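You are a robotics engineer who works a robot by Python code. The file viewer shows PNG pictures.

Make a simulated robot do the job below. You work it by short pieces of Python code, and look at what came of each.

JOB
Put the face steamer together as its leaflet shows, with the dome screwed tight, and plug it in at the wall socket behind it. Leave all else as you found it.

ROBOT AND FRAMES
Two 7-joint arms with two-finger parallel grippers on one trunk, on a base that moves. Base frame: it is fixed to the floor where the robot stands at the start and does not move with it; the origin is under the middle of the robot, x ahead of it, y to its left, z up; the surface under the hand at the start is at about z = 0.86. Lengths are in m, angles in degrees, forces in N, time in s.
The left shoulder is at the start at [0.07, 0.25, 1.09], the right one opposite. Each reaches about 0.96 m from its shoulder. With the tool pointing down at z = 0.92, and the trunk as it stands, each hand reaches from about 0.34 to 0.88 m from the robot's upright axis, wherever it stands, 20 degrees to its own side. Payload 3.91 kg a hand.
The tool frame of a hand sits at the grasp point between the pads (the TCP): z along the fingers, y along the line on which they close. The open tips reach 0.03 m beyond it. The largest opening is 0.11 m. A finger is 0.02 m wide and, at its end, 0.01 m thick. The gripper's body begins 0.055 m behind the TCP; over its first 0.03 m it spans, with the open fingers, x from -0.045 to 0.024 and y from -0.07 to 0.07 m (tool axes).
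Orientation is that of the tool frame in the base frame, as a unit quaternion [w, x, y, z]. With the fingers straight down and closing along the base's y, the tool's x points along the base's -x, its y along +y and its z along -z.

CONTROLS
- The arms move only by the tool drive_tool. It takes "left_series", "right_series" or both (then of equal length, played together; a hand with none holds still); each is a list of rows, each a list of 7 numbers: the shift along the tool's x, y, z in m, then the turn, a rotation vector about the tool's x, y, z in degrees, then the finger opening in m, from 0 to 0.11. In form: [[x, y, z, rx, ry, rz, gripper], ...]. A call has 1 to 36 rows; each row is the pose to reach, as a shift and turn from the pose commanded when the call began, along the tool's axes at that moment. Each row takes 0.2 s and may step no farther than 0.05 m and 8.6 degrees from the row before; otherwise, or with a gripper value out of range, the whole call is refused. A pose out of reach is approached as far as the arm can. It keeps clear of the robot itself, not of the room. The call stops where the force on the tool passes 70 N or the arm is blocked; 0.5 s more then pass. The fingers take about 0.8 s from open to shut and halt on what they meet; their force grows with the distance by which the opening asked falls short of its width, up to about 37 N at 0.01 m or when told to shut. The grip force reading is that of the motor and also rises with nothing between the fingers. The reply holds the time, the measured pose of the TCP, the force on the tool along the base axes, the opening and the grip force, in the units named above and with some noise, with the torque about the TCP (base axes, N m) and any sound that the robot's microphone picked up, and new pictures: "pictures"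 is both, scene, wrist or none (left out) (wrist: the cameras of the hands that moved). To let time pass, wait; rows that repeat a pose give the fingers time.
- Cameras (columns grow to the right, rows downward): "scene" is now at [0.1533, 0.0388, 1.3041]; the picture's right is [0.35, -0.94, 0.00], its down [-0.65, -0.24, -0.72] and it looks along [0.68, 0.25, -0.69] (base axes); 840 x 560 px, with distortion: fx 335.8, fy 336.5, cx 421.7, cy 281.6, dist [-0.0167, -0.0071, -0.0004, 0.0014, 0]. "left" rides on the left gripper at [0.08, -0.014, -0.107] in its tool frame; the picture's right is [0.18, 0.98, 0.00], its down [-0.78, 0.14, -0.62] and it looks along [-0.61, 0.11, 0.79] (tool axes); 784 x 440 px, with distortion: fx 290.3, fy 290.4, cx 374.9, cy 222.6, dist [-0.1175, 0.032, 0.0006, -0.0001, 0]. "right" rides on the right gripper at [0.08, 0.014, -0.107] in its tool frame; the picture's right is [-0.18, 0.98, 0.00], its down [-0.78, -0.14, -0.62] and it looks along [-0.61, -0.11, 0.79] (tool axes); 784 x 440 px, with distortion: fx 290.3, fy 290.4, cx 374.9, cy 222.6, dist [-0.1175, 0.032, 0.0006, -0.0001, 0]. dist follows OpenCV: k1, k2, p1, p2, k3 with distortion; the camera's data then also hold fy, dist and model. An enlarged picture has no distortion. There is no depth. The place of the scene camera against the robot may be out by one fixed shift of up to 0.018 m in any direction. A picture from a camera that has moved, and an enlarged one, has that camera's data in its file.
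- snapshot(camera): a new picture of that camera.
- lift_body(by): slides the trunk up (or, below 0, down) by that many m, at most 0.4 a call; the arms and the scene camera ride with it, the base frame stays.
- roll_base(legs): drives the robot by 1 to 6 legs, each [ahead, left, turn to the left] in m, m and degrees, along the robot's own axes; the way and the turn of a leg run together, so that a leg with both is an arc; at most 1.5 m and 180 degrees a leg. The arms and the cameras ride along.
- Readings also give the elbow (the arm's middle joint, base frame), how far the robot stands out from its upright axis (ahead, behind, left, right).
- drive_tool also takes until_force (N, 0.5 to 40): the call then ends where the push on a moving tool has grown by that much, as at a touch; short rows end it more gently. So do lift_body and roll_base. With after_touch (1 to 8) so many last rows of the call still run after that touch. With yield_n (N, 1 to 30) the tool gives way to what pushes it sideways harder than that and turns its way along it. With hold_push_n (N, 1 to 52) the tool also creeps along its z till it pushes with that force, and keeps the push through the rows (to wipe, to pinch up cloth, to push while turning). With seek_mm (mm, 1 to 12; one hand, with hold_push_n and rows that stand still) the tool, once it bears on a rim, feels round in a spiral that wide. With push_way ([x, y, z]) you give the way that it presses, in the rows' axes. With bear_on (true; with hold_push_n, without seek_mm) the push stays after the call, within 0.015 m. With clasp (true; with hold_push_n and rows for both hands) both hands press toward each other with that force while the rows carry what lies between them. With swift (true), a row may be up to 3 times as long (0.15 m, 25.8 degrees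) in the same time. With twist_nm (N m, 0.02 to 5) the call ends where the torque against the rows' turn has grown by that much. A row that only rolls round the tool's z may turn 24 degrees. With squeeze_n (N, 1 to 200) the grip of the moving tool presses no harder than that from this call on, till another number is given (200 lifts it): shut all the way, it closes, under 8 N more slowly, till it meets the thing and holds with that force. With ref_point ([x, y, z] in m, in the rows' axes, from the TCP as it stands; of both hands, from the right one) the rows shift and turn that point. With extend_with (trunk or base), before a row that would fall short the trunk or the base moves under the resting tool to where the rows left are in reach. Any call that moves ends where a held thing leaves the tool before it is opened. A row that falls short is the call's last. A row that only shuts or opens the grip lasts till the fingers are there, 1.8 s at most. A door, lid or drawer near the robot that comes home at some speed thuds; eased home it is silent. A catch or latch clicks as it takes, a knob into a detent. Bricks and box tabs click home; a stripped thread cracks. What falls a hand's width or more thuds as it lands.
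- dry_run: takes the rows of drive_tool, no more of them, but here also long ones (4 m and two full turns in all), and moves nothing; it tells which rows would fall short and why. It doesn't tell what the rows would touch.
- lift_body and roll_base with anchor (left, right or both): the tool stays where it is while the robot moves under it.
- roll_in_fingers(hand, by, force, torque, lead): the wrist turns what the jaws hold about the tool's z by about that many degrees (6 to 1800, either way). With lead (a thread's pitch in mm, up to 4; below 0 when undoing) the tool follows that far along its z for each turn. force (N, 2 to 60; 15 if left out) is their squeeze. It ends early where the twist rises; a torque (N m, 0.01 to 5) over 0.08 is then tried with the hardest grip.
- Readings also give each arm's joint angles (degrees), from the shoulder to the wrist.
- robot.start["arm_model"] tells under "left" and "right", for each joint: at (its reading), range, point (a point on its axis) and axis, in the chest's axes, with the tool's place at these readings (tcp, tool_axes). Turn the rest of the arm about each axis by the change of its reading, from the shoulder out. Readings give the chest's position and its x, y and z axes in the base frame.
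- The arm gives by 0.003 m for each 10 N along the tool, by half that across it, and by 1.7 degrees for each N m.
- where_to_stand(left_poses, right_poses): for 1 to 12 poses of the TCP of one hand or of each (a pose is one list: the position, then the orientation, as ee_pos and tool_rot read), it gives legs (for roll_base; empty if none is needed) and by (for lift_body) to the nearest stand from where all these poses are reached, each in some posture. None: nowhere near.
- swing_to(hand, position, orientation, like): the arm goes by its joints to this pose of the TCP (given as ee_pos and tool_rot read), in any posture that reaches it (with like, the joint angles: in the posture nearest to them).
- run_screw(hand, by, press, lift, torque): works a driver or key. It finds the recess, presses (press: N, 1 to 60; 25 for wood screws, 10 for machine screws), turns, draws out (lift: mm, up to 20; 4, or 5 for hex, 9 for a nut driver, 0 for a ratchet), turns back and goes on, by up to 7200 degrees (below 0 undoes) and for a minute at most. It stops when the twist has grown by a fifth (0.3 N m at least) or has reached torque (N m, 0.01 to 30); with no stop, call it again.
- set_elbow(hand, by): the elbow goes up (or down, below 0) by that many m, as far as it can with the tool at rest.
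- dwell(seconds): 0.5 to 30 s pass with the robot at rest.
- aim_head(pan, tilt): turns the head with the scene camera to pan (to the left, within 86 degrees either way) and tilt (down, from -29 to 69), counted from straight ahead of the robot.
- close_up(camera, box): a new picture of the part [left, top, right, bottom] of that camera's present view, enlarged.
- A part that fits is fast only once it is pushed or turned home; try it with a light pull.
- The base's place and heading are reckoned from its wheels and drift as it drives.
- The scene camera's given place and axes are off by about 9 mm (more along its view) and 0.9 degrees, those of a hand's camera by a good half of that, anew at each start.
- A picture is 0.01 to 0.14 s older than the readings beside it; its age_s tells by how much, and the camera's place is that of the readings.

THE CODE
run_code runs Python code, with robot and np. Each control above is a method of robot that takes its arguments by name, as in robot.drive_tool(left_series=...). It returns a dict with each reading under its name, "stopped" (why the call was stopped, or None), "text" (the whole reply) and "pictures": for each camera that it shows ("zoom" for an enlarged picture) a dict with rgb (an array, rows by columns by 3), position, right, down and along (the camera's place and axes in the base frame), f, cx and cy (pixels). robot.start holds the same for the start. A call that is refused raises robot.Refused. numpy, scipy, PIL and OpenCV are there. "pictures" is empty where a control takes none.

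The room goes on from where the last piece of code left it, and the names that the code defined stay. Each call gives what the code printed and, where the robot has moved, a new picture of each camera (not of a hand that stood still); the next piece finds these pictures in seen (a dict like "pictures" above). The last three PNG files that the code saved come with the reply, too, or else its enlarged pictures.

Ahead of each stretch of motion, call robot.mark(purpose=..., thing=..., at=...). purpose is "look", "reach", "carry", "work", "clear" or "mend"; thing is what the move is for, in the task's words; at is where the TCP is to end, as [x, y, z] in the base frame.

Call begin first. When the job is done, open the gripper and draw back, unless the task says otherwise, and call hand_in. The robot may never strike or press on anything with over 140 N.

Request:
begin()

```text
The code runs in /workdir/runs/start0.
t: 0.0
left_ee_pos: [0.4447, 0.4684, 1.0258]
left_tool_rot: [-0.001, 0.001, 1.0, 0.0]
left_ft_force: [-1.0, 0.0, 0.4]
left_moment: [-0.03, 0.03, 0.03]
left_width: 0.11
left_gripper_force: 0.0
left_joint angles: [59.8, 78.8, -35.1, 114.9, 95.5, -115.1, 34.6]
left_elbow: [0.1533, 0.639, 1.0628]
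right_ee_pos: [0.6911, -0.0393, 1.0197]
right_tool_rot: [-0.001, 0.0, 1.0, -0.001]
right_ft_force: [0.5, -0.6, -0.6]
right_moment: [0.02, 0.02, -0.01]
right_width: 0.1098
right_gripper_force: 0.1
right_joint angles: [84.0, 9.1, -58.2, 67.4, 71.1, -115.4, 52.3]
right_elbow: [0.4676, -0.2992, 1.0599]
trunk travel left (down, up): [-0.525, 0.415]
robot x, y, heading: [-0.0011, -0.0009, -0.1]
stands out: [0.749, 0.29, 0.72, 0.381]
chest position: [0.0039, 0.0022, 1.09]
chest axes: [[1.0, 0.0, -0.0038], [0.0, 1.0, -0.0017], [0.0038, 0.0017, 1.0]]
head pan, tilt: [20.4, 43.4]
at 0 s; pictures: scene, right, left
```

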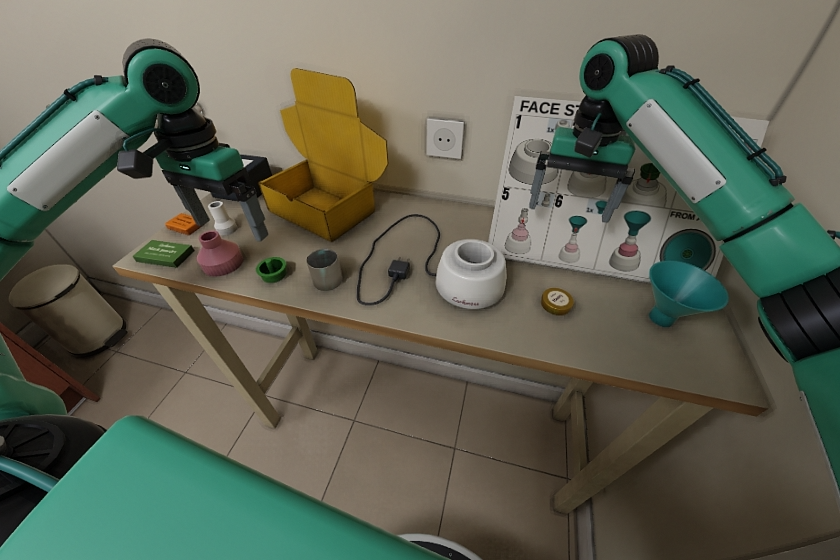

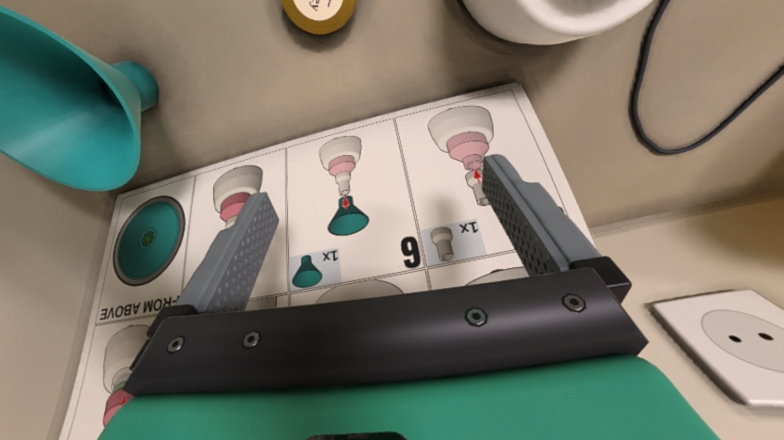

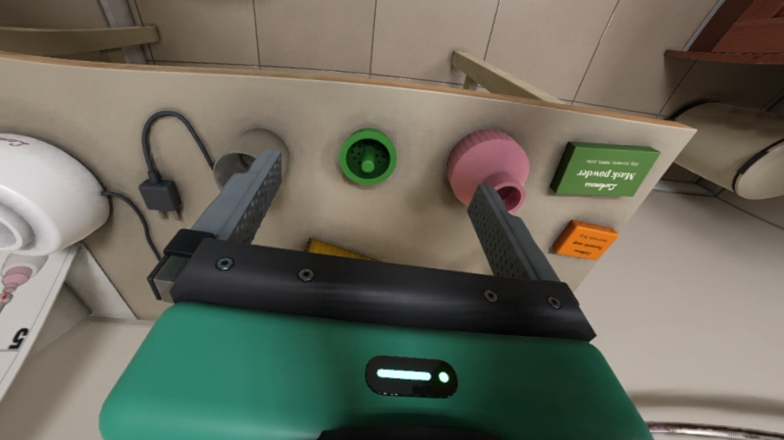

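```python
from PIL import Image
import cv2, json
print(robot.start.keys())
print(robot.start['arm_model'])
for k,v in robot.start['pictures'].items():
    print(k,{a:b for a,b in v.items() if a!='rgb'})
def zoom(cam,box,name):
    r=robot.close_up(camera=cam,box=box)
    p=r['pictures']['zoom']
    Image.fromarray(p['rgb']).save(name)
    print(name,p['rgb'].shape,{a:b for a,b in p.items() if a!='rgb'})
    return p
z1=zoom('scene',[480,80,780,300],'z1.png')
z2=zoom('scene',[120,170,360,310],'z2.png')
z3=zoom('scene',[340,190,600,330],'z3.png')
```

```text
dict_keys(['stopped', 'text', 't', 'left_ee_pos', 'left_tool_rot', 'left_ft_force', 'left_moment', 'left_width', 'left_gripper_force', 'left_joint angles', 'left_elbow', 'right_ee_pos', 'right_tool_rot', 'right_ft_force', 'right_moment', 'right_width', 'right_gripper_force', 'right_joint angles', 'right_elbow', 'trunk travel left (down, up)', 'robot x, y, heading', 'stands out', 'chest position', 'chest axes', 'head pan, tilt', 'pictures', 'arm_model'])
{'left': {'at': [59.75, 78.76, -35.07, 114.93, 95.52, -115.07, 34.63], 'range': [[-66.0, 170.0], [-23.0, 147.0], [-147.0, 147.0], [2.0, 144.0], [-164.0, 164.0], [-115.0, 115.0], [-172.0, 172.0]], 'point': [[0.0658, 0.1726, 0.0009], [0.0658, 0.2482, 0.001], [0.0861, 0.3659, -0.0105], [0.1513, 0.6383, -0.0288], [0.2499, 0.5941, 0.0236], [0.4368, 0.4643, 0.1311], [0.4371, 0.4645, 0.0761]], 'axis': [[0.0, -1.0, -0.0017], [0.5004, -0.0015, 0.8658], [-0.1688, -0.981, 0.0959], [0.4075, -0.1581, -0.8994], [-0.7427, 0.5157, -0.4272], [-0.5681, -0.823, -0.0057], [-0.0064, -0.0025, 1.0]], 'slides': [False, False, False, False, False, False, False], 'tcp': [0.438, 0.4648, -0.0589], 'tool_axes': [[-1.0, -0.0002, -0.0064], [-0.0003, 1.0, 0.0025], [0.0064, 0.0025, -1.0]]}, 'right': {'at':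 [84.0, 9.13, -58.25, 67.44, 71.08, -115.41, 52.27], 'range': [[-66.0, 170.0], [-23.0, 147.0], [-147.0, 147.0], [2.0, 144.0], [-164.0, 164.0], [-115.0, 115.0], [-172.0, 172.0]], 'point': [[0.0659, -0.1762, 0.0003], [0.0659, -0.2518, 0.0002], [0.1837, -0.2709, -0.0118], [0.4625, -0.2985, -0.0295], [0.5443, -0.2233, 0.0161], [0.6827, -0.0438, 0.1253], [0.683, -0.0437, 0.0703]], 'axis': [[0.0, -1.0, -0.0017], [-0.1007, 0.0017, -0.9949], [0.9823, -0.1585, -0.0997], [0.0026, -0.521, 0.8535], [0.5498, 0.7137, 0.434], [0.791, -0.6118, 0.004], [0.0066, 0.0019, -1.0]], 'slides': [False, False, False, False, False, False, False], 'tcp': [0.6839, -0.0434, -0.0647], 'tool_axes': [[-1.0, -0.0002, -0.0066], [-0.0002, 1.0, 0.0019], [0.0066, 0.0019, -1.0]]}}
scene {'position': array([0.1533, 0.0388, 1.3041]), 'right': array([ 3.490e-01, -9.371e-01,  3.000e-04]), 'down': array([-0.6469, -0.2411, -0.7235]), 'along': array([ 0.6781,  0.2523, -0.6903]), 'f': 335.8, 'cx': 421.7, 'cy': 281.6, 'fy': 336.5, 'dist': array([-0.0167, -0.0071, -0.0004,  0.0014,  0.    ]), 'model': 'radial', 'age_s': 0.056}
right {'position': array([ 0.6108, -0.0246,  1.1265]), 'right': array([ 0.1775,  0.9841, -0.001 ]), 'down': array([ 0.7768, -0.1395,  0.6142]), 'along': array([ 0.6043, -0.1098, -0.7892]), 'f': 290.3, 'cx': 374.9, 'cy': 222.6, 'fy': 290.4, 'dist': array([-1.175e-01,  3.200e-02,  6.000e-04, -1.000e-04,  0.000e+00]), 'model': 'radial', 'age_s': 0.034}
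left {'position': array([0.3677, 0.4534, 1.1332]), 'right': array([-1.791e-01,  9.839e-01, -5.000e-04]), 'down': array([0.7758, 0.1417, 0.6148]), 'along': array([ 0.605 ,  0.1098, -0.7887]), 'f': 290.3, 'cx': 374.9, 'cy': 222.6, 'fy': 290.4, 'dist': array([-1.175e-01,  3.200e-02,  6.000e-04, -1.000e-04,  0.000e+00]), 'model': 'radial', 'age_s': 0.05}
z1.png (564, 840, 3) {'position': array([0.1533, 0.0388, 1.3041]), 'right': array([ 3.490e-01, -9.371e-01,  3.000e-04]), 'down': array([-0.6469, -0.2411, -0.7235]), 'along': array([ 0.6781,  0.2523, -0.6903]), 'f': 827.9, 'cx': -112.2, 'cy': 517.3, 'age_s': 0.056}
z2.png (564, 840, 3) {'position': array([0.1533, 0.0388, 1.3041]), 'right': array([ 3.490e-01, -9.371e-01,  3.000e-04]), 'down': array([-0.6469, -0.2411, -0.7235]), 'along': array([ 0.6781,  0.2523, -0.6903]), 'f': 1136.6, 'cx': 1048.9, 'cy': 426.0, 'age_s': 0.056}
z3.png (564, 840, 3) {'position': array([0.1533, 0.0388, 1.3041]), 'right': array([ 3.490e-01, -9.371e-01,  3.000e-04]), 'down': array([-0.6469, -0.2411, -0.7235]), 'along': array([ 0.6781,  0.2523, -0.6903]), 'f': 1080.6, 'cx': 263.6, 'cy': 351.7, 'age_s': 0.056}
at 0 s; pictures: z1.png, z2.png, z3.png
```

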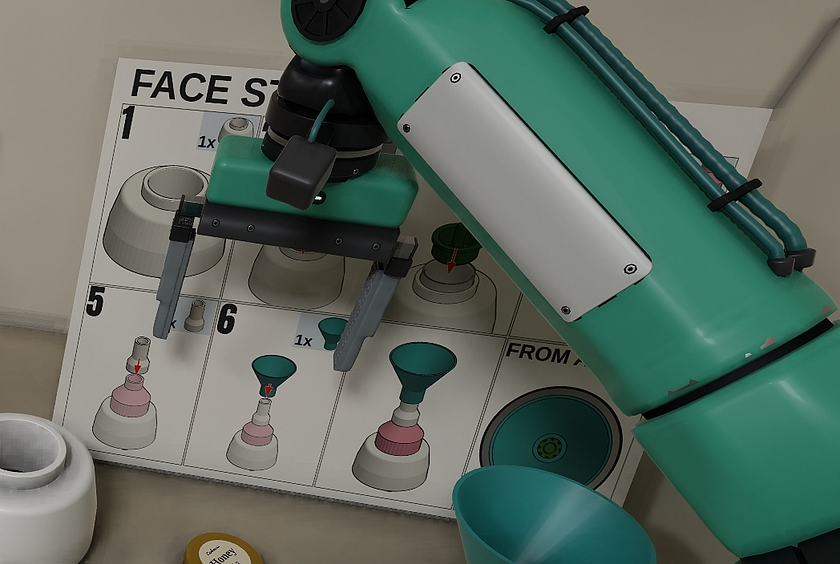

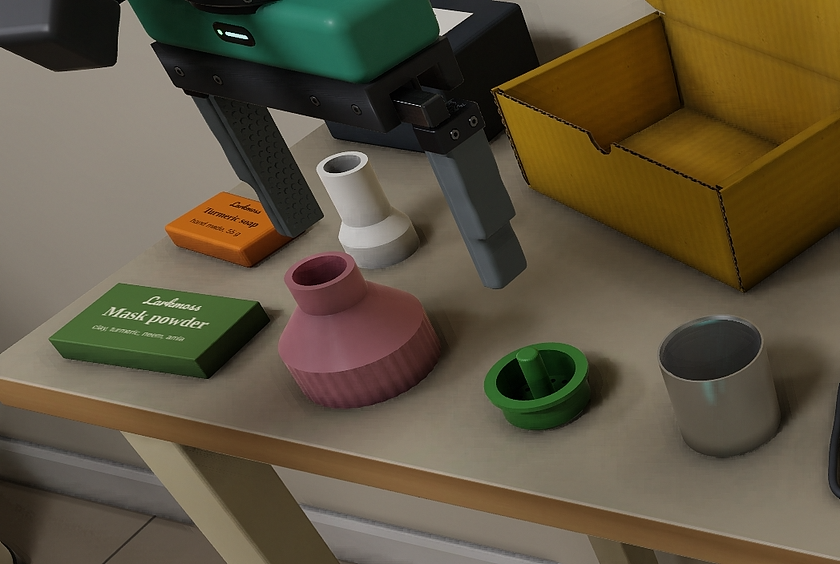

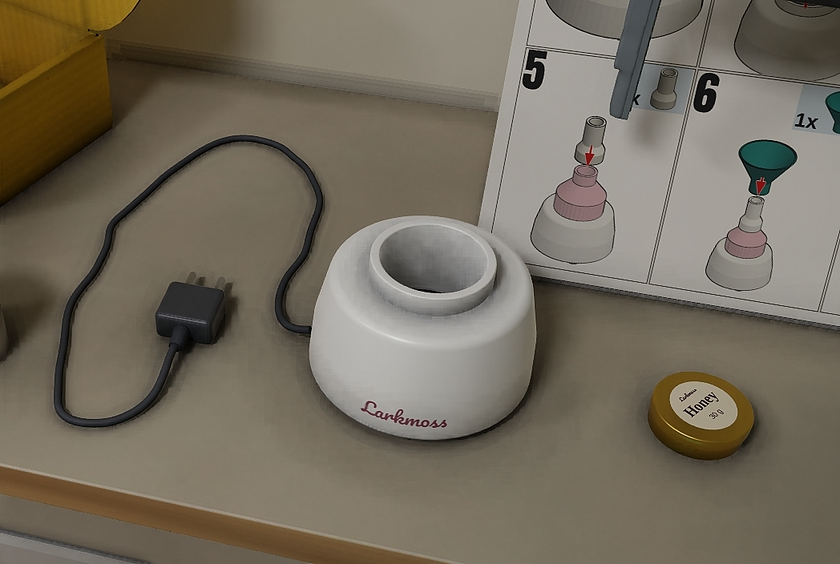

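```python
z4=zoom('left',[200,100,420,240],'z4.png')
z5=zoom('left',[420,100,660,260],'z5.png')
z6=zoom('right',[60,80,560,440],'z6.png')
```

```text
z4.png (443, 784, 3) {'position': array([0.3677, 0.4534, 1.1332]), 'right': array([-1.791e-01,  9.839e-01, -5.000e-04]), 'down': array([0.7758, 0.1417, 0.6148]), 'along': array([ 0.605 ,  0.1098, -0.7887]), 'f': 865.6, 'cx': 600.5, 'cy': 389.3, 'age_s': 0.05}
z5.png (443, 784, 3) {'position': array([0.3677, 0.4534, 1.1332]), 'right': array([-1.791e-01,  9.839e-01, -5.000e-04]), 'down': array([0.7758, 0.1417, 0.6148]), 'along': array([ 0.605 ,  0.1098, -0.7887]), 'f': 723.0, 'cx': -60.5, 'cy': 341.0, 'age_s': 0.05}
z6.png (443, 784, 3) {'position': array([ 0.6108, -0.0246,  1.1265]), 'right': array([ 0.1775,  0.9841, -0.001 ]), 'down': array([ 0.7768, -0.1395,  0.6142]), 'along': array([ 0.6043, -0.1098, -0.7892]), 'f': 320.1, 'cx': 474.1, 'cy': 176.5, 'age_s': 0.034}
at 0 s; pictures: z4.png, z5.png, z6.png
```

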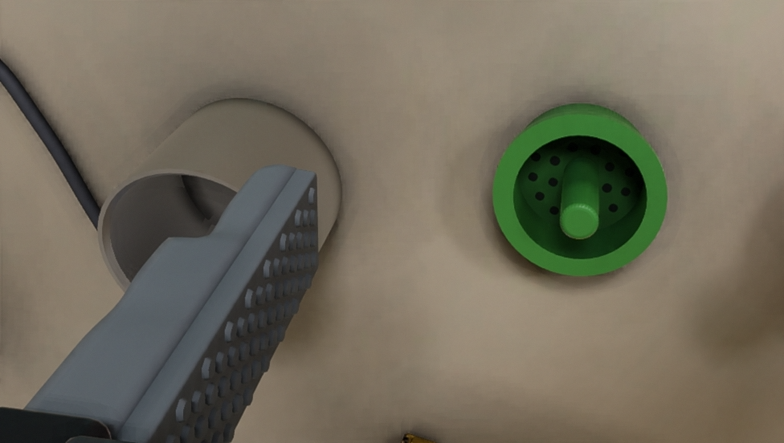

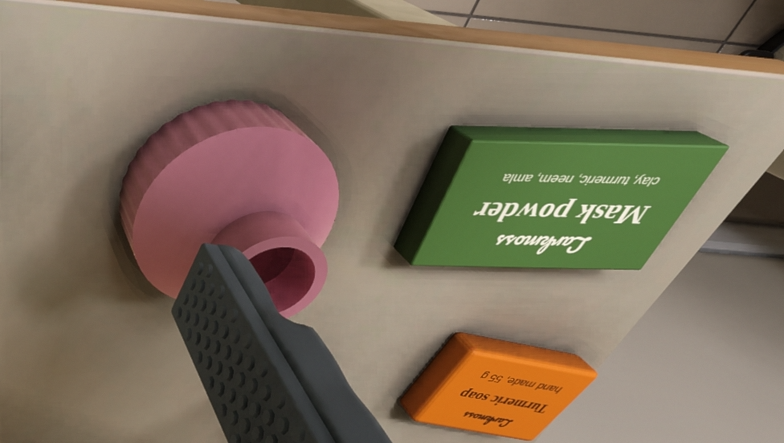

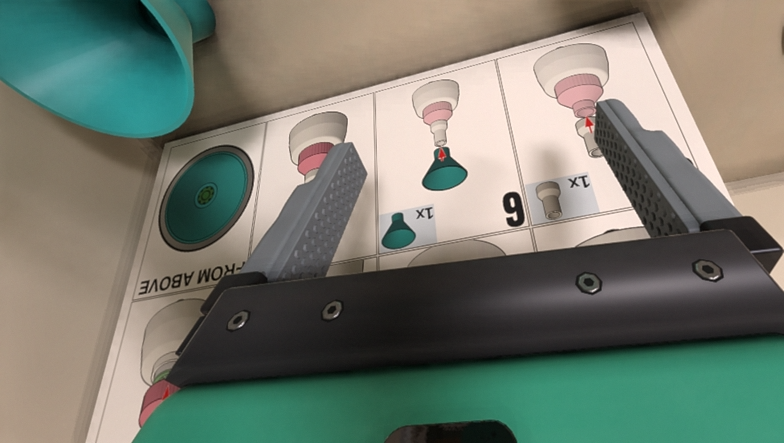

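```python
from scipy.spatial.transform import Rotation as Rot
from scipy.optimize import least_squares
np.set_printoptions(precision=4,suppress=True)
S0=robot.start['pictures']
def ray(p,u,v):
    fy=p.get('fy',p['f'])
    if 'dist' in p and p['dist'] is not None:
        K=np.array([[p['f'],0,p['cx']],[0,fy,p['cy']],[0,0,1.]])
        x,y=cv2.undistortPointsIter(np.array([[[u,v]]],float),K,np.array(p['dist'],float),None,None,(cv2.TERM_CRITERIA_COUNT|cv2.TERM_CRITERIA_EPS,100,1e-9))[0,0]
    else:
        x,y=(u-p['cx'])/p['f'],(v-p['cy'])/fy
    d=x*np.array(p['right'])+y*np.array(p['down'])+np.array(p['along'])
    return np.array(p['position']),d/np.linalg.norm(d)
def onz(p,u,v,z):
    o,d=ray(p,u,v); return o+d*(z-o[2])/d[2]
def proj(p,P):
    P=np.atleast_2d(P)-np.array(p['position'])
    c=np.stack([P@p['right'],P@p['down'],P@p['along']],1)
    x,y=c[:,0]/c[:,2],c[:,1]/c[:,2]
    if 'dist' in p and p['dist'] is not None:
        k1,k2,p1,p2,k3=p['dist']; r2=x*x+y*y; g=1+k1*r2+k2*r2**2+k3*r2**3
        x,y=x*g+2*p1*x*y+p2*(r2+2*x*x),y*g+p1*(r2+2*y*y)+2*p2*x*y
    return np.stack([x*p['f']+p['cx'],y*p.get('fy',p['f'])+p['cy']],1)
def tri(*obs):
    A=np.zeros((3,3));b=np.zeros(3);rs=[]
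    for p,u,v in obs:
        o,d=ray(p,u,v);M=np.eye(3)-np.outer(d,d);A+=M;b+=M@o;rs.append((o,M))
    X=np.linalg.solve(A,b)
    return X,[round(float(np.linalg.norm(M@(X-o))),4) for o,M in rs]
print('basket knob top',tri((z2,527,354),(z4,579,221)))
print('basket rim c',tri((z2,537,375),(z4,580,194)))
print('dome top',tri((z2,320,270),(z5,283,277)))
print('mask powder corners', tri((z2,50,340),(z5,728,146)),tri((z2,193,362),(z5,471,140)),tri((z2,261,302),(z5,413,264)),tri((z2,119,283),(z5,640,268)))
print('mp bottom',tri((z2,209,379),(z5,451,126)),tri((z2,271,321),(z5,394,246)))
for n,(p,u,v) in dict(cup=(z2,731,425),base=(z3,420,375),plug=(z3,190,320),honey=(z3,700,430),neck=(z2,380,245),funnel=(S0['scene'],662,318)).items(): print(n,onz(p,u,v,0.86))
for uv in [(113,266),(768,408),(730,285),(490,210),(385,192)]: print(uv,onz(S0['scene'],*uv,0.86))
```

```text
basket knob top (array([0.488 , 0.4659, 0.9088]), [0.0066, 0.0066])
basket rim c (array([0.4873, 0.4653, 0.894 ]), [0.0073, 0.0073])
dome top (array([0.4751, 0.5771, 0.9456]), [0.007, 0.007])
mask powder corners (array([0.4157, 0.7236, 0.9069]), [0.0009, 0.0009]) (array([0.4319, 0.6437, 0.9009]), [0.0025, 0.0025]) (array([0.4814, 0.6503, 0.9028]), [0.0051, 0.0051]) (array([0.4582, 0.7176, 0.9174]), [0.0017, 0.0017])
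mp bottom (array([0.4331, 0.6445, 0.887 ]), [0.0035, 0.0035]) (array([0.4814, 0.6505, 0.889 ]), [0.0046, 0.0046])
cup [0.5274 0.3701 0.86  ]
base [0.6029 0.1089 0.86  ]
plug [0.6002 0.2533 0.86  ]
honey [ 0.6151 -0.0471  0.86  ]
neck [0.5978 0.689  0.86  ]
funnel [ 0.6493 -0.221   0.86  ]
(113, 266) [0.4101 0.8145 0.86  ]
(768, 408) [ 0.5183 -0.3437  0.86  ]
(730, 285) [ 0.7878 -0.3588  0.86  ]
(490, 210) [0.8878 0.1324 0.86  ]
(385, 192) [0.8786 0.4131 0.86  ]
at 0 s; pictures: none, as the robot has not moved
```

```python
z7=zoom('scene',[380,90,520,183],'z7.png')
z8=zoom('scene',[340,205,480,315],'z8.png')
z9=zoom('scene',[620,235,760,335],'z9.png')
```

```text
z7.png (564, 840, 3) {'position': array([0.1533, 0.0388, 1.3041]), 'right': array([ 0.349 , -0.9371,  0.0003]), 'down': array([-0.6469, -0.2411, -0.7235]), 'along': array([ 0.6781,  0.2523, -0.6903]), 'f': 2002.1, 'cx': 251.0, 'cy': 1149.3, 'age_s': 0.056}
z8.png (564, 840, 3) {'position': array([0.1533, 0.0388, 1.3041]), 'right': array([ 0.349 , -0.9371,  0.0003]), 'down': array([-0.6469, -0.2411, -0.7235]), 'along': array([ 0.6781,  0.2523, -0.6903]), 'f': 1722.5, 'cx': 480.6, 'cy': 392.6, 'age_s': 0.056}
z9.png (564, 840, 3) {'position': array([0.1533, 0.0388, 1.3041]), 'right': array([ 0.349 , -0.9371,  0.0003]), 'down': array([-0.6469, -0.2411, -0.7235]), 'along': array([ 0.6781,  0.2523, -0.6903]), 'f': 1855.0, 'cx': -1085.9, 'cy': 261.8, 'age_s': 0.056}
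at 0 s; pictures: z7.png, z8.png, z9.png
```

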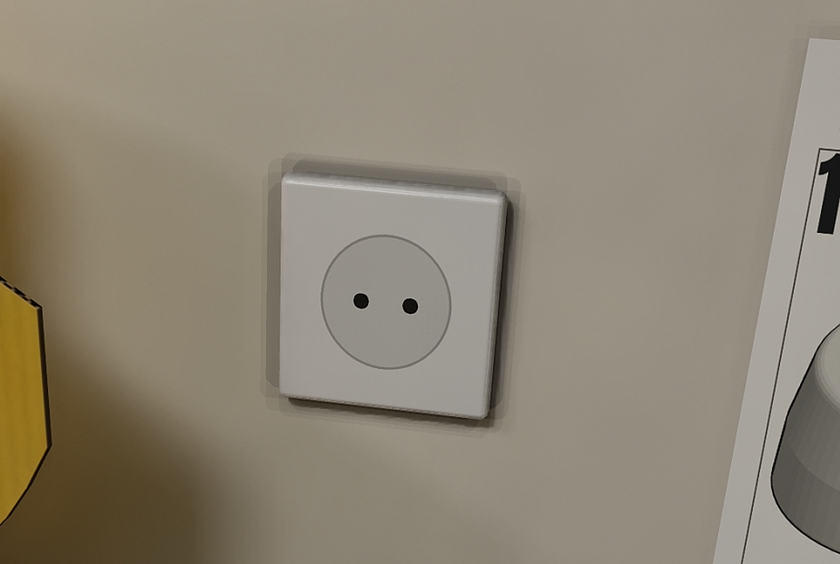

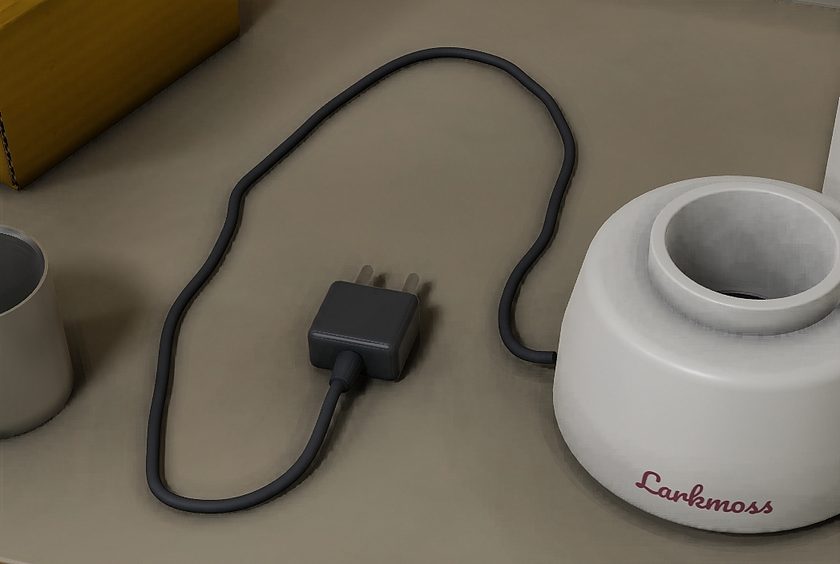

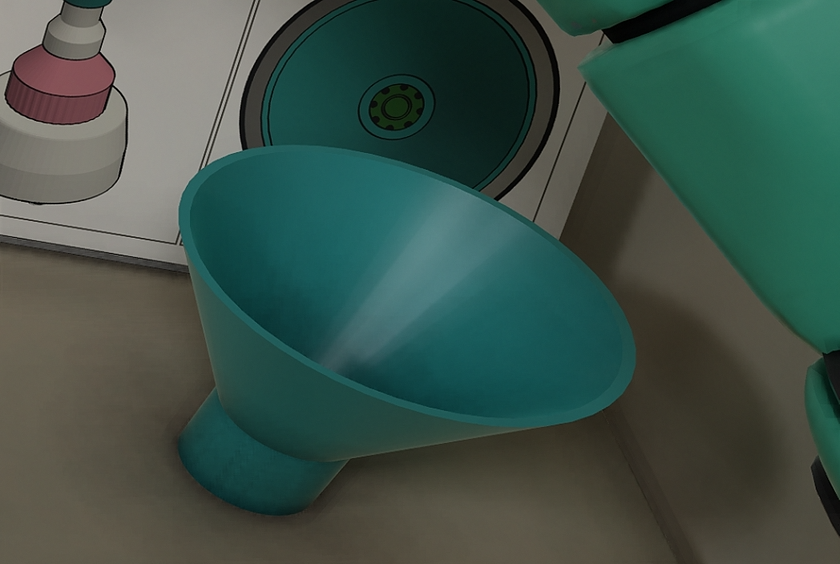

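```python
from scipy.spatial.transform import Slerp
from scipy.ndimage import gaussian_filter1d
D=Rot.from_matrix(np.diag([-1.,1,-1]))
def ori(yaw=0,pitch=0,roll=0):
    return Rot.from_euler('z',yaw,degrees=True)*Rot.from_euler('y',-pitch,degrees=True)*D*Rot.from_euler('z',roll,degrees=True)
def q2R(q): return Rot.from_quat([q[1],q[2],q[3],q[0]])
def R2q(R): x,y,z,w=R.as_quat(); return [float(w),float(x),float(y),float(z)]
last=robot.start
G={'left':0.11,'right':0.11}
def pose(h,r=None):
    r=r or last
    return np.array(r[h+'_ee_pos']),q2R(r[h+'_tool_rot'])
def path(h,vias,step=0.04,astep=7.0,n=None,blend=0.02,start=None,ease=True):
    """vias: list of (pos,Rot or None,grip or None) -> absolute poses, corners rounded"""
    p0,R0=start or pose(h); P=[p0];Rs=[R0];g=[G[h]]
    for v in vias:
        P.append(np.array(v[0],float)); Rs.append(v[1] if len(v)>1 and v[1] is not None else Rs[-1]); g.append(v[2] if len(v)>2 and v[2] is not None else g[-1])
    s=[0]
    for i in range(1,len(P)):
        s.append(s[-1]+max(np.linalg.norm(P[i]-P[i-1])/step,np.degrees((Rs[i-1].inv()*Rs[i]).magnitude())/astep,1e-3))
    s=np.array(s);N=600;t=np.linspace(0,s[-1],N);P=np.array(P)
    Pd=np.stack([np.interp(t,s,P[:,k]) for k in range(3)],1)
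    if len(vias)>1 and blend>0:
        sg=blend/step/s[-1]*N; m=min(int(4*sg)+1,N-1)
        ext=np.vstack([2*Pd[0]-Pd[m:0:-1],Pd,2*Pd[-1]-Pd[-2:-m-2:-1]])
        Pd=gaussian_filter1d(ext,sg,axis=0,mode='nearest')[m:-m]; Pd[0]=P[0];Pd[-1]=P[-1]
    n=n or int(np.ceil(s[-1]+(1.2 if ease else 0)))
    w=np.ones(n)
    if ease and n>=3: w[0]=0.55;w[-1]=0.4
    u=np.cumsum(w)/w.sum()*s[-1]; u[-1]=s[-1]
    sl=Slerp(s,Rot.concatenate(Rs))
    return [(np.array([np.interp(x,t,Pd[:,k]) for k in range(3)]),sl(min(x,s[-1])),float(np.interp(x,s,g))) for x in u]
def rows(h,ps,start=None):
    p0,R0=start or pose(h)
    return [[*map(float,R0.inv().apply(p-p0)),*map(float,(R0.inv()*R).as_rotvec(degrees=True)),float(np.clip(g,0,0.11))] for p,R,g in ps]
def show(r,hs=('left','right')):
    print('t',r['t'],'stopped',r['stopped'])
    for h in hs:
        if h+'_ee_pos' in r:
            R=q2R(r[h+'_tool_rot'])
            print(h,r[h+'_ee_pos'],'z',R.apply([0,0,1]),'y',R.apply([0,1,0]),'F',r[h+'_ft_force'],'M',r[h+'_moment'],'w',r[h+'_width'],'gf',r[h+'_gripper_force'],'J',r[h+'_joint angles'])
def drive(left=None,right=None,**kw):
    global last
    a={}
    if left is not None: a['left_series']=rows('left',left)
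    if right is not None: a['right_series']=rows('right',right)
    r=robot.drive_tool(**a,**kw)
    if left is not None: G['left']=left[-1][2]
    if right is not None: G['right']=right[-1][2]
    last={**last,**r}
    return r
pr=path('right',[([0.55,-0.04,1.02],ori(28,30)),([0.47,-0.04,1.0],ori(45,50))])
print(len(pr))
print(robot.dry_run(right_series=rows('right',pr))['text'])
pr2=path('right',[([0.55,-0.04,1.02],ori(28,30)),([0.47,-0.04,1.0],ori(45,50)),([0.545,0.055,0.95],ori(45,60))])
print(robot.dry_run(right_series=rows('right',pr2))['text'])
```

```text
11
every row is in reach
every row is in reach
at 0 s; pictures: scene
```

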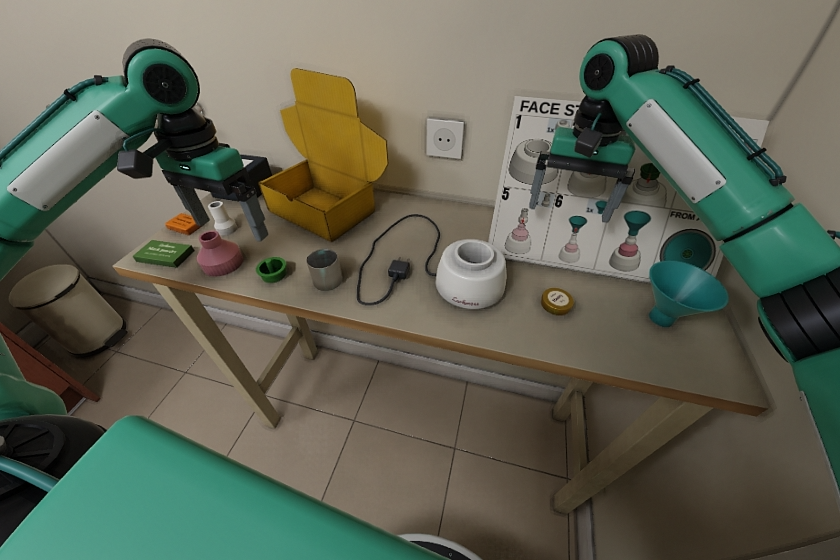

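```python
za=zoom('scene',[500,340,840,560],'za.png')
zb=zoom('scene',[640,0,840,200],'zb.png')
for uv in [(571,550),(570,500),(568,430),(540,402),(400,355)]: print(uv,onz(S0['scene'],*uv,0.0))
for uv in [(838,32),(772,108),(722,275)]:
    o,d=ray(S0['scene'],*uv); print(uv,o+d*(0.89-o[0])/d[0])
```

```text
za.png (564, 840, 3) {'position': array([0.1533, 0.0388, 1.3041]), 'right': array([ 0.349 , -0.9371,  0.0003]), 'down': array([-0.6469, -0.2411, -0.7235]), 'along': array([ 0.6781,  0.2523, -0.6903]), 'f': 737.7, 'cx': -172.1, 'cy': -119.6, 'age_s': 0.056}
zb.png (564, 840, 3) {'position': array([0.1533, 0.0388, 1.3041]), 'right': array([ 0.349 , -0.9371,  0.0003]), 'down': array([-0.6469, -0.2411, -0.7235]), 'along': array([ 0.6781,  0.2523, -0.6903]), 'f': 831.9, 'cx': -346.1, 'cy': 767.2, 'age_s': 0.056}
(571, 550) [ 0.469 -0.336  0.   ]
(570, 500) [ 0.6102 -0.3242  0.    ]
(568, 430) [ 0.8542 -0.3032  0.    ]
(540, 402) [ 0.9342 -0.1883  0.    ]
(400, 355) [0.9437 0.439  0.    ]
(838, 32) [ 0.89   -0.32    1.2564]
(772, 108) [ 0.89   -0.2929  1.1446]
(722, 275) [ 0.89   -0.3952  0.8099]
at 0 s; pictures: za.png, zb.png
```

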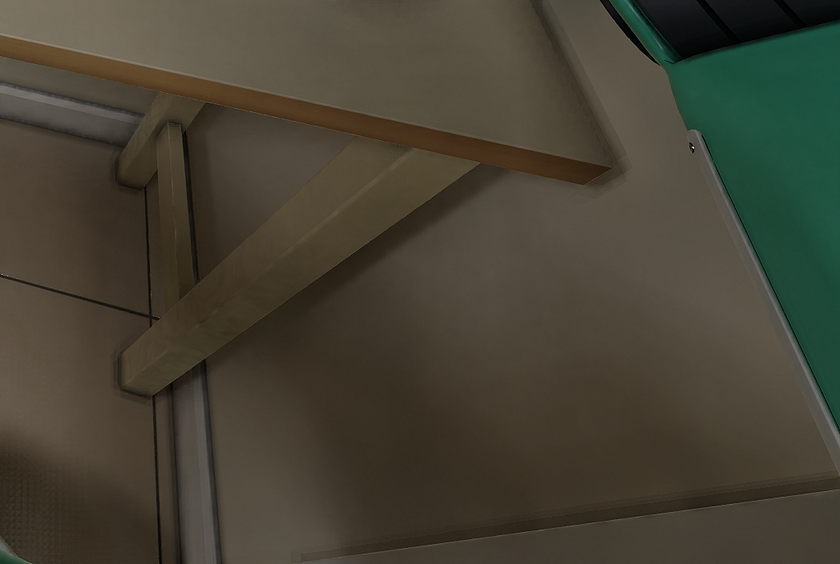

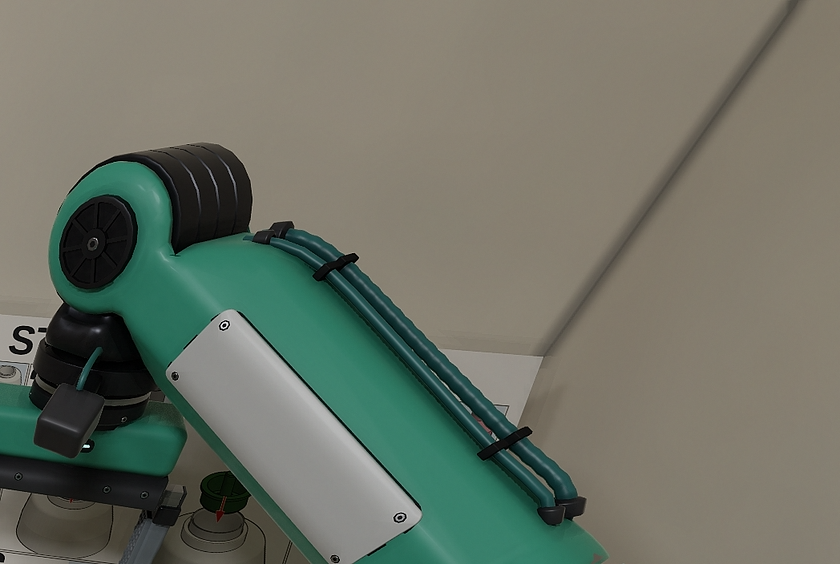

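```python
for uv in [(100,398),(125,330),(75,355)]: print(uv,onz(S0['scene'],*uv,0.0))
for uv in [(667,52),(720,150)]: print(uv,onz(S0['left'],*uv,0.0))
robot.mark(purpose='look',thing='side wall beside the right arm',at=list(map(float,pose('right')[0])))
r=robot.aim_head(pan=-45,tilt=43); last={**last,**r}
S1=r['pictures']['scene']; print({a:b for a,b in S1.items() if a!='rgb'})
```

```text
(100, 398) [0.2931 1.5414 0.    ]
(125, 330) [0.5903 1.7797 0.    ]
(75, 355) [0.3952 1.8711 0.    ]
(667, 52) [0.2642 1.5219 0.    ]
(720, 150) [0.5415 2.0804 0.    ]
{'position': array([ 0.1295, -0.0723,  1.3051]), 'right': array([-0.7066, -0.7076,  0.0039]), 'down': array([-0.4857,  0.4811, -0.7298]), 'along': array([ 0.5146, -0.5176, -0.6836]), 'f': 335.8, 'cx': 421.7, 'cy': 281.6, 'fy': 336.5, 'dist': array([-0.0167, -0.0071, -0.0004,  0.0014,  0.    ]), 'model': 'radial', 'age_s': 0.041}
at 2 s; pictures: scene
```

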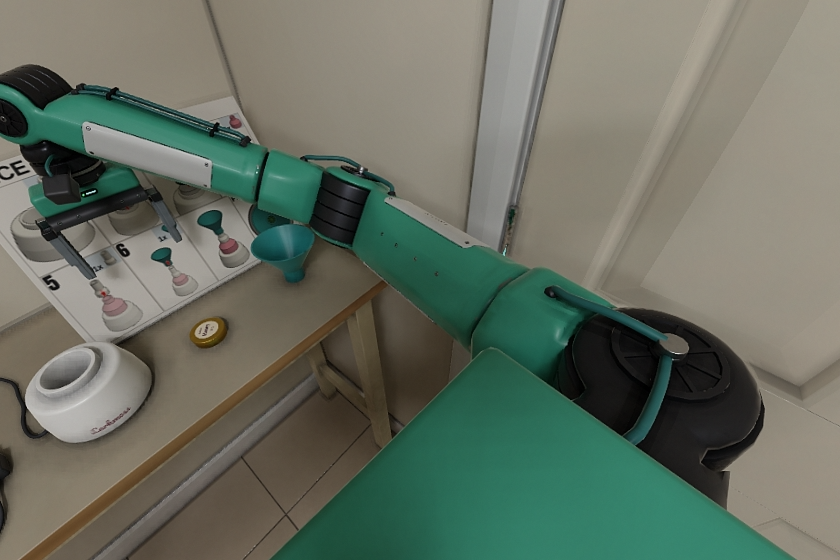

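```python
AM=robot.start['arm_model']
def fk(h,q):
    m=AM[h]; R=np.eye(3); t=np.zeros(3); pts=[]
    for i in range(7):
        a=np.array(m['axis'][i]);a=a/np.linalg.norm(a);p=np.array(m['point'][i])
        pts.append(R@p+t)
        Ri=Rot.from_rotvec(a*np.radians(q[i]-m['at'][i])).as_matrix()
        t=R@(p-Ri@p)+t; R=R@Ri
    return R@np.array(m['tcp'])+t, R@np.array(m['tool_axes']).T, pts
def iks(h,p,Rt,chest,n=14,seed=0):
    rng=np.random.default_rng(seed); m=AM[h]; lo,hi=np.array(m['range']).T; out=[]
    pc=np.array(p)-chest; Rt=Rt.as_matrix()
    def f(q):
        a,b,_=fk(h,q); return np.r_[(a-pc)*5,Rot.from_matrix(Rt.T@b).as_rotvec()]
    for k in range(n):
        q0=np.clip(np.array(m['at'])+rng.normal(0,35,7),lo+1,hi-1)
        s=least_squares(f,q0,bounds=(lo,hi),max_nfev=60)
        if np.linalg.norm(s.fun)<2e-3: out.append((s.x,fk(h,s.x)[2][3]+chest))
    return out
keys=[('left','cup',[0.52,0.37,0.93],ori(0,0)),('left','dome',[0.49,0.58,0.94],ori(0,0)),('left','overbase',[0.60,0.11,1.05],ori(-30,0)),('left','neckon',[0.60,0.11,1.12],ori(-30,0)),('left','socket',[0.85,0.24,1.0],ori(5,35)),
('right','wait',[0.47,-0.04,1.0],ori(45,50)),('right','wait0',[0.47,0.0,1.0],ori(20,50)),('right','hold',[0.54,0.08,0.95],ori(20,60)),('right','mask',[0.64,-0.22,0.9],ori(-10,65)),('right','masktop',[0.60,0.11,1.10],ori(20,65))]
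for chest in [np.array([0,0.30,1.09]),np.array([0,0.30,1.22])]:
    print(chest)
    for h,nm,p,R in keys:
        o=iks(h,p,R,chest,n=8)
        if o:
            E=np.array([e for q,e in o]); print(' ',nm,len(o),'elbow y',E[:,1].min().round(2),E[:,1].max().round(2),'z',E[:,2].min().round(2),E[:,2].max().round(2))
        else: print(' ',nm,'none')
for uv in [(387,283),(318,245)]: print(onz(S1,*uv,0.86))
print(onz(S1,392,437,0))
```

```text
[0.   0.3  1.09]
  cup 8 elbow y 0.7 0.73 z 0.97 1.14
  dome 6 elbow y 0.86 0.89 z 0.98 1.1
  overbase 1 elbow y 0.41 0.41 z 1.09 1.09
  neckon 3 elbow y 0.4 0.42 z 1.16 1.23
  socket 1 elbow y 0.46 0.46 z 1.09 1.09
  wait 2 elbow y -0.35 -0.23 z 0.82 1.11
  wait0 4 elbow y -0.35 -0.35 z 1.05 1.09
  hold 7 elbow y -0.31 -0.28 z 0.92 1.1
  mask 4 elbow y -0.34 -0.34 z 1.02 1.07
  masktop 4 elbow y -0.28 -0.28 z 1.07 1.14
[0.   0.3  1.22]
  cup 8 elbow y 0.71 0.73 z 1.04 1.15
  dome 7 elbow y 0.87 0.88 z 1.07 1.15
  overbase none
  neckon 1 elbow y 0.45 0.45 z 1.28 1.28
  socket 1 elbow y 0.46 0.46 z 1.17 1.17
  wait 4 elbow y -0.35 -0.21 z 0.91 1.22
  wait0 7 elbow y -0.35 -0.34 z 1.12 1.21
  hold 5 elbow y -0.3 -0.29 z 1.03 1.19
  mask 5 elbow y -0.33 -0.28 z 1.0 1.17
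  masktop 5 elbow y -0.29 -0.15 z 0.93 1.22
[ 0.5089 -0.3589  0.86  ]
[ 0.7079 -0.3303  0.86  ]
[ 0.579  -0.3674  0.    ]
at 2 s; pictures: none, as the robot has not moved
```

```python
def iks2(h,p,R,bx,by,hd,z,n=10):
    B=Rot.from_euler('z',hd,degrees=True); c=np.array([bx,by,z])
    o=iks(h,B.inv().apply(np.array(p)-c),B.inv()*R,np.zeros(3),n=n)
    return [(q,B.apply(e)+c) for q,e in o]
keys+= [('left','basket',[0.50,0.47,0.92],ori(0,0)),('left','neck',[0.59,0.69,0.93],ori(0,0)),('left','plug',[0.59,0.25,0.895],ori(5,35)),('left','domeup',[0.52,0.5,1.06],ori(-10,0))]
for st in [(0.04,0.38,-12,1.09),(0.04,0.38,-12,1.2)]:
    print(st)
    for h,nm,p,R in keys:
        o=iks2(h,p,R,*st)
        if o:
            E=np.array([e for q,e in o]); print(' ',nm,len(o),'elbow y',E[:,1].min().round(2),E[:,1].max().round(2),'z',E[:,2].min().round(2),E[:,2].max().round(2),o[0][0].round(0))
        else: print(' ',nm,'none')
import inspect
print([m for m in dir(robot) if not m.startswith('_')])
```

```text
(0.04, 0.38, -12, 1.09)
  cup 10 elbow y 0.71 0.74 z 0.97 1.14 [  78.   32.  -72.  117.   86. -105.   95.]
  dome 5 elbow y 0.91 0.93 z 0.98 1.08 [  54.   61.  -40.  134.   89. -114.   78.]
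  overbase 4 elbow y 0.46 0.47 z 1.15 1.2 [105.  -6. -89.  61. 103. -97.  50.]
  neckon 4 elbow y 0.44 0.46 z 1.16 1.26 [ 103.   -9.  -73.   55.   93. -109.   48.]
  socket 5 elbow y 0.53 0.55 z 1.06 1.13 [ 92.   6. -83.  56.  56. -83.  67.]
  wait 5 elbow y -0.28 -0.25 z 0.93 1.09 [ 23.  63.  -3. 122.  96. -74. -20.]
  wait0 7 elbow y -0.28 -0.17 z 0.83 1.11 [ 26.  41.   2. 135.  62. -95.  10.]
  hold 7 elbow y -0.27 -0.24 z 0.93 1.09 [ 90.  65. -99. 132.  34. -40.  62.]
  mask 6 elbow y -0.27 -0.27 z 1.02 1.1 [  86.   71. -101.   99.   23.  -27.   72.]
  masktop 6 elbow y -0.24 -0.04 z 0.84 1.07 [ 55.  35. -29. 123.  49. -79.  26.]
  basket 10 elbow y 0.81 0.84 z 0.97 1.17 [  64.   44.  -57.  129.   84. -113.   90.]
  neck 7 elbow y 0.96 0.96 z 1.03 1.09 [ 76.  76. -69. 116.  90. -98.  51.]
  plug 10 elbow y 0.59 0.6 z 0.97 1.14 [  72.   13.  -77.  107.   40. -110.   97.]
  domeup 10 elbow y 0.83 0.86 z 1.09 1.17 [  88.   49.  -60.  122.  105. -114.   78.]
(0.04, 0.38, -12, 1.2)
  cup 9 elbow y 0.71 0.74 z 0.97 1.19 [  55.   29.  -63.  116.   65. -110.   87.]
  dome 7 elbow y 0.92 0.93 z 1.05 1.15 [  38.   62.  -44.  133.   72. -103.   72.]
  overbase 1 elbow y 0.47 0.47 z 1.18 1.18 [ 87.  -6. -79.  66.  82. -99.  52.]
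  neckon 3 elbow y 0.45 0.47 z 1.18 1.27 [  93.   -6.  -77.   63.   88. -102.   52.]
  socket 4 elbow y 0.51 0.55 z 1.06 1.21 [ 81.   6. -79.  56.  45. -79.  69.]
  wait 4 elbow y -0.28 -0.27 z 1.12 1.2 [ 48.  83. -58. 120. 106. -39. -34.]
  wait0 4 elbow y -0.28 -0.25 z 1.06 1.21 [ 41.  79. -52. 134.  53. -43.  31.]
  hold 8 elbow y -0.26 -0.21 z 0.99 1.16 [ 33.  57. -51. 127.  28. -44.  39.]
  mask 6 elbow y -0.27 -0.26 z 1.08 1.15 [  74.   66. -102.   92.   -5.  -24.   98.]
  masktop 7 elbow y -0.24 -0.17 z 0.98 1.18 [ 42.  40. -34. 125.  40. -65.  26.]
  basket 8 elbow y 0.81 0.84 z 0.98 1.15 [  45.   42.  -54.  127.   65. -110.   81.]
  neck 7 elbow y 0.95 0.96 z 1.09 1.17 [ 34.  70. -38. 115.  75. -96.  48.]
  plug 8 elbow y 0.58 0.61 z 0.96 1.18 [ 70.  14. -91. 102.  36. -98. 104.]
  domeup 9 elbow y 0.83 0.87 z 1.1 1.22 [  80.   53.  -70.  127.   92. -103.   75.]
['Refused', 'start']
at 2 s; pictures: none, as the robot has not moved
```

```python
print(tri((S0['scene'],200,108),(S0['left'],700,425)))
robot.mark(purpose='reach',thing='face steamer parts (stand clear of the side wall)',at=[0.445,0.468,1.026])
r=robot.roll_base(legs=[[0,0.38,-12]],anchor='left'); last={**last,**r}; print(r['text'])
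robot.mark(purpose='look',thing='leaflet and steamer parts',at=[0.445,0.468,1.026])
r=robot.aim_head(pan=-3,tilt=40); last={**last,**r}; print(r['text'])
```

```text
(array([0.2774, 0.2566, 1.207 ]), [0.0502, 0.0502])
t: 9.7
left_ee_pos: [0.4443, 0.463, 1.0266]
left_tool_rot: [-0.002, 0.001, 1.0, 0.001]
left_ft_force: [-0.1, 0.8, -0.4]
left_moment: [0.03, 0.01, -0.01]
left_width: 0.11
left_gripper_force: 0.2
left_joint angles: [82.4, 42.5, -56.4, 134.1, 106.5, -114.2, 105.6]
left_elbow: [0.5106, 0.795, 1.0657]
right_ee_pos: [0.7057, 0.1899, 1.0195]
right_tool_rot: [-0.001, 0.106, 0.994, -0.002]
right_ft_force: [-0.7, -0.3, 0.7]
right_moment: [0.02, -0.04, 0.01]
right_width: 0.1098
right_gripper_force: 0.2
right_joint angles: [83.9, 9.0, -58.3, 67.5, 71.0, -115.4, 52.4]
right_elbow: [0.4323, -0.0137, 1.0581]
trunk travel left (down, up): [-0.526, 0.414]
robot x, y, heading: [0.0333, 0.3739, -12.3]
stands out: [0.749, 0.29, 0.591, 0.382]
chest position: [0.0429, 0.3737, 1.0905]
chest axes: [[0.9777, -0.21, -0.0043], [0.21, 0.9777, -0.0007], [0.0043, -0.0002, 1.0]]
head pan, tilt: [-45.0, 43.0]
t: 11.2
left_ee_pos: [0.4444, 0.4631, 1.0266]
left_tool_rot: [-0.002, 0.0, 1.0, 0.001]
left_ft_force: [0.6, -0.1, 0.1]
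left_moment: [0.04, -0.04, 0.01]
left_width: 0.11
left_gripper_force: 0.0
left_joint angles: [82.4, 42.6, -56.4, 134.1, 106.5, -114.2, 105.6]
left_elbow: [0.5106, 0.795, 1.0657]
right_ee_pos: [0.7057, 0.1899, 1.0195]
right_tool_rot: [-0.001, 0.106, 0.994, -0.002]
right_ft_force: [0.2, -0.1, 0.8]
right_moment: [0.01, 0.02, 0.04]
right_width: 0.1098
right_gripper_force: 0.1
right_joint angles: [83.9, 9.0, -58.3, 67.5, 71.0, -115.4, 52.4]
right_elbow: [0.4323, -0.0137, 1.0581]
trunk travel left (down, up): [-0.526, 0.414]
robot x, y, heading: [0.0333, 0.3738, -12.3]
stands out: [0.749, 0.29, 0.592, 0.382]
chest position: [0.0429, 0.3737, 1.0905]
chest axes: [[0.9777, -0.2099, -0.0043], [0.2099, 0.9777, -0.0008], [0.0043, -0.0001, 1.0]]
head pan, tilt: [-3.1, 39.9]
at 11 s; pictures: scene, right, left
```

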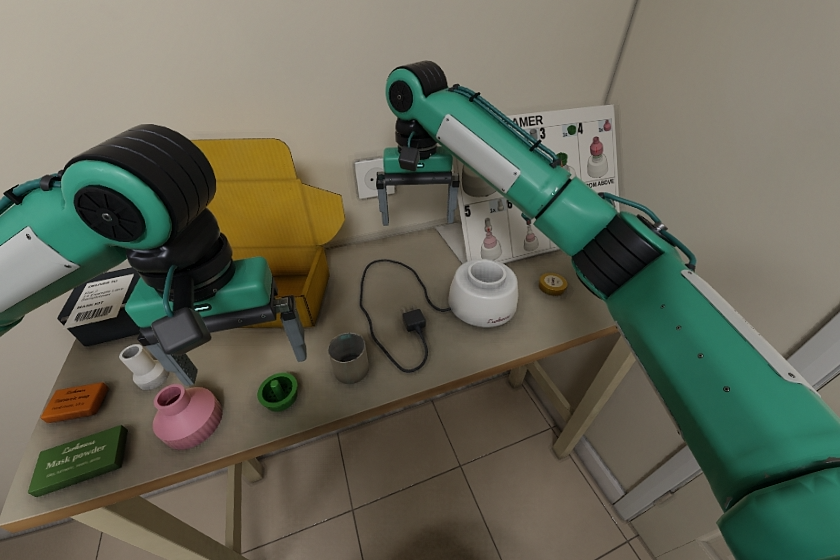

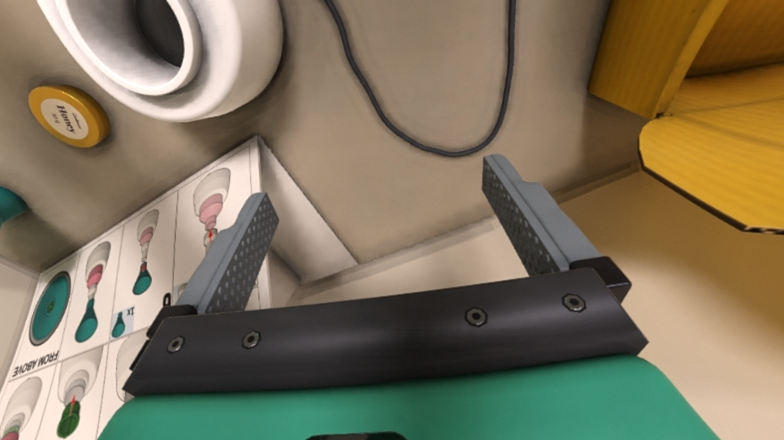

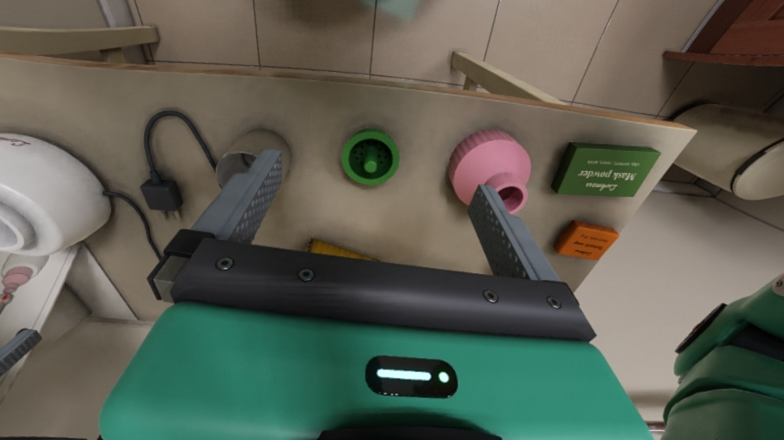

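```python
S2={k:v for k,v in seen.items()}
L2=dict(last)
pr=path('right',[([0.58,0.10,1.035],ori(11,22)),([0.45,0.0,1.02],ori(35,45))])
print(len(pr),robot.dry_run(right_series=rows('right',pr))['text'])
robot.mark(purpose='reach',thing='steamer base (wait beside it, leaflet in view)',at=[0.45,0.0,1.02])
r=drive(right=pr); show(r); print(r['right_elbow'],r['stands out'])
zl=zoom('scene',[440,95,640,275],'zl.png')
```

```text
11 every row is in reach
t 14.5 stopped None
left [0.4439, 0.4634, 1.0259] z [-0.002  0.004 -1.   ] y [-0.002  1.     0.004] F [0.1, -0.2, -0.1] M [0.01, -0.03, 0.02] w 0.11 gf 0.0 J [83.0, 42.6, -56.6, 133.6, 106.9, -114.1, 105.3]
right [0.4476, -0.0002, 1.0196] z [ 0.5801  0.4116 -0.7029] y [-0.5757  0.8176  0.0036] F [0.4, -0.5, 0.4] M [-0.01, -0.02, 0.04] w 0.1098 gf 0.1 J [65.5, 81.8, -51.1, 132.5, 94.9, -57.6, 3.5]
[0.0405, -0.2842, 1.069] [0.547, 0.29, 0.59, 0.722]
zl.png (564, 840, 3) {'position': array([0.1953, 0.3333, 1.3086]), 'right': array([-0.2619, -0.9651, -0.0005]), 'down': array([-0.6218,  0.1691, -0.7647]), 'along': array([ 0.7381, -0.1999, -0.6444]), 'f': 1040.1, 'cx': 49.2, 'cy': 584.5, 'age_s': 0.029}
at 15 s; pictures: scene, right, zl.png
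```

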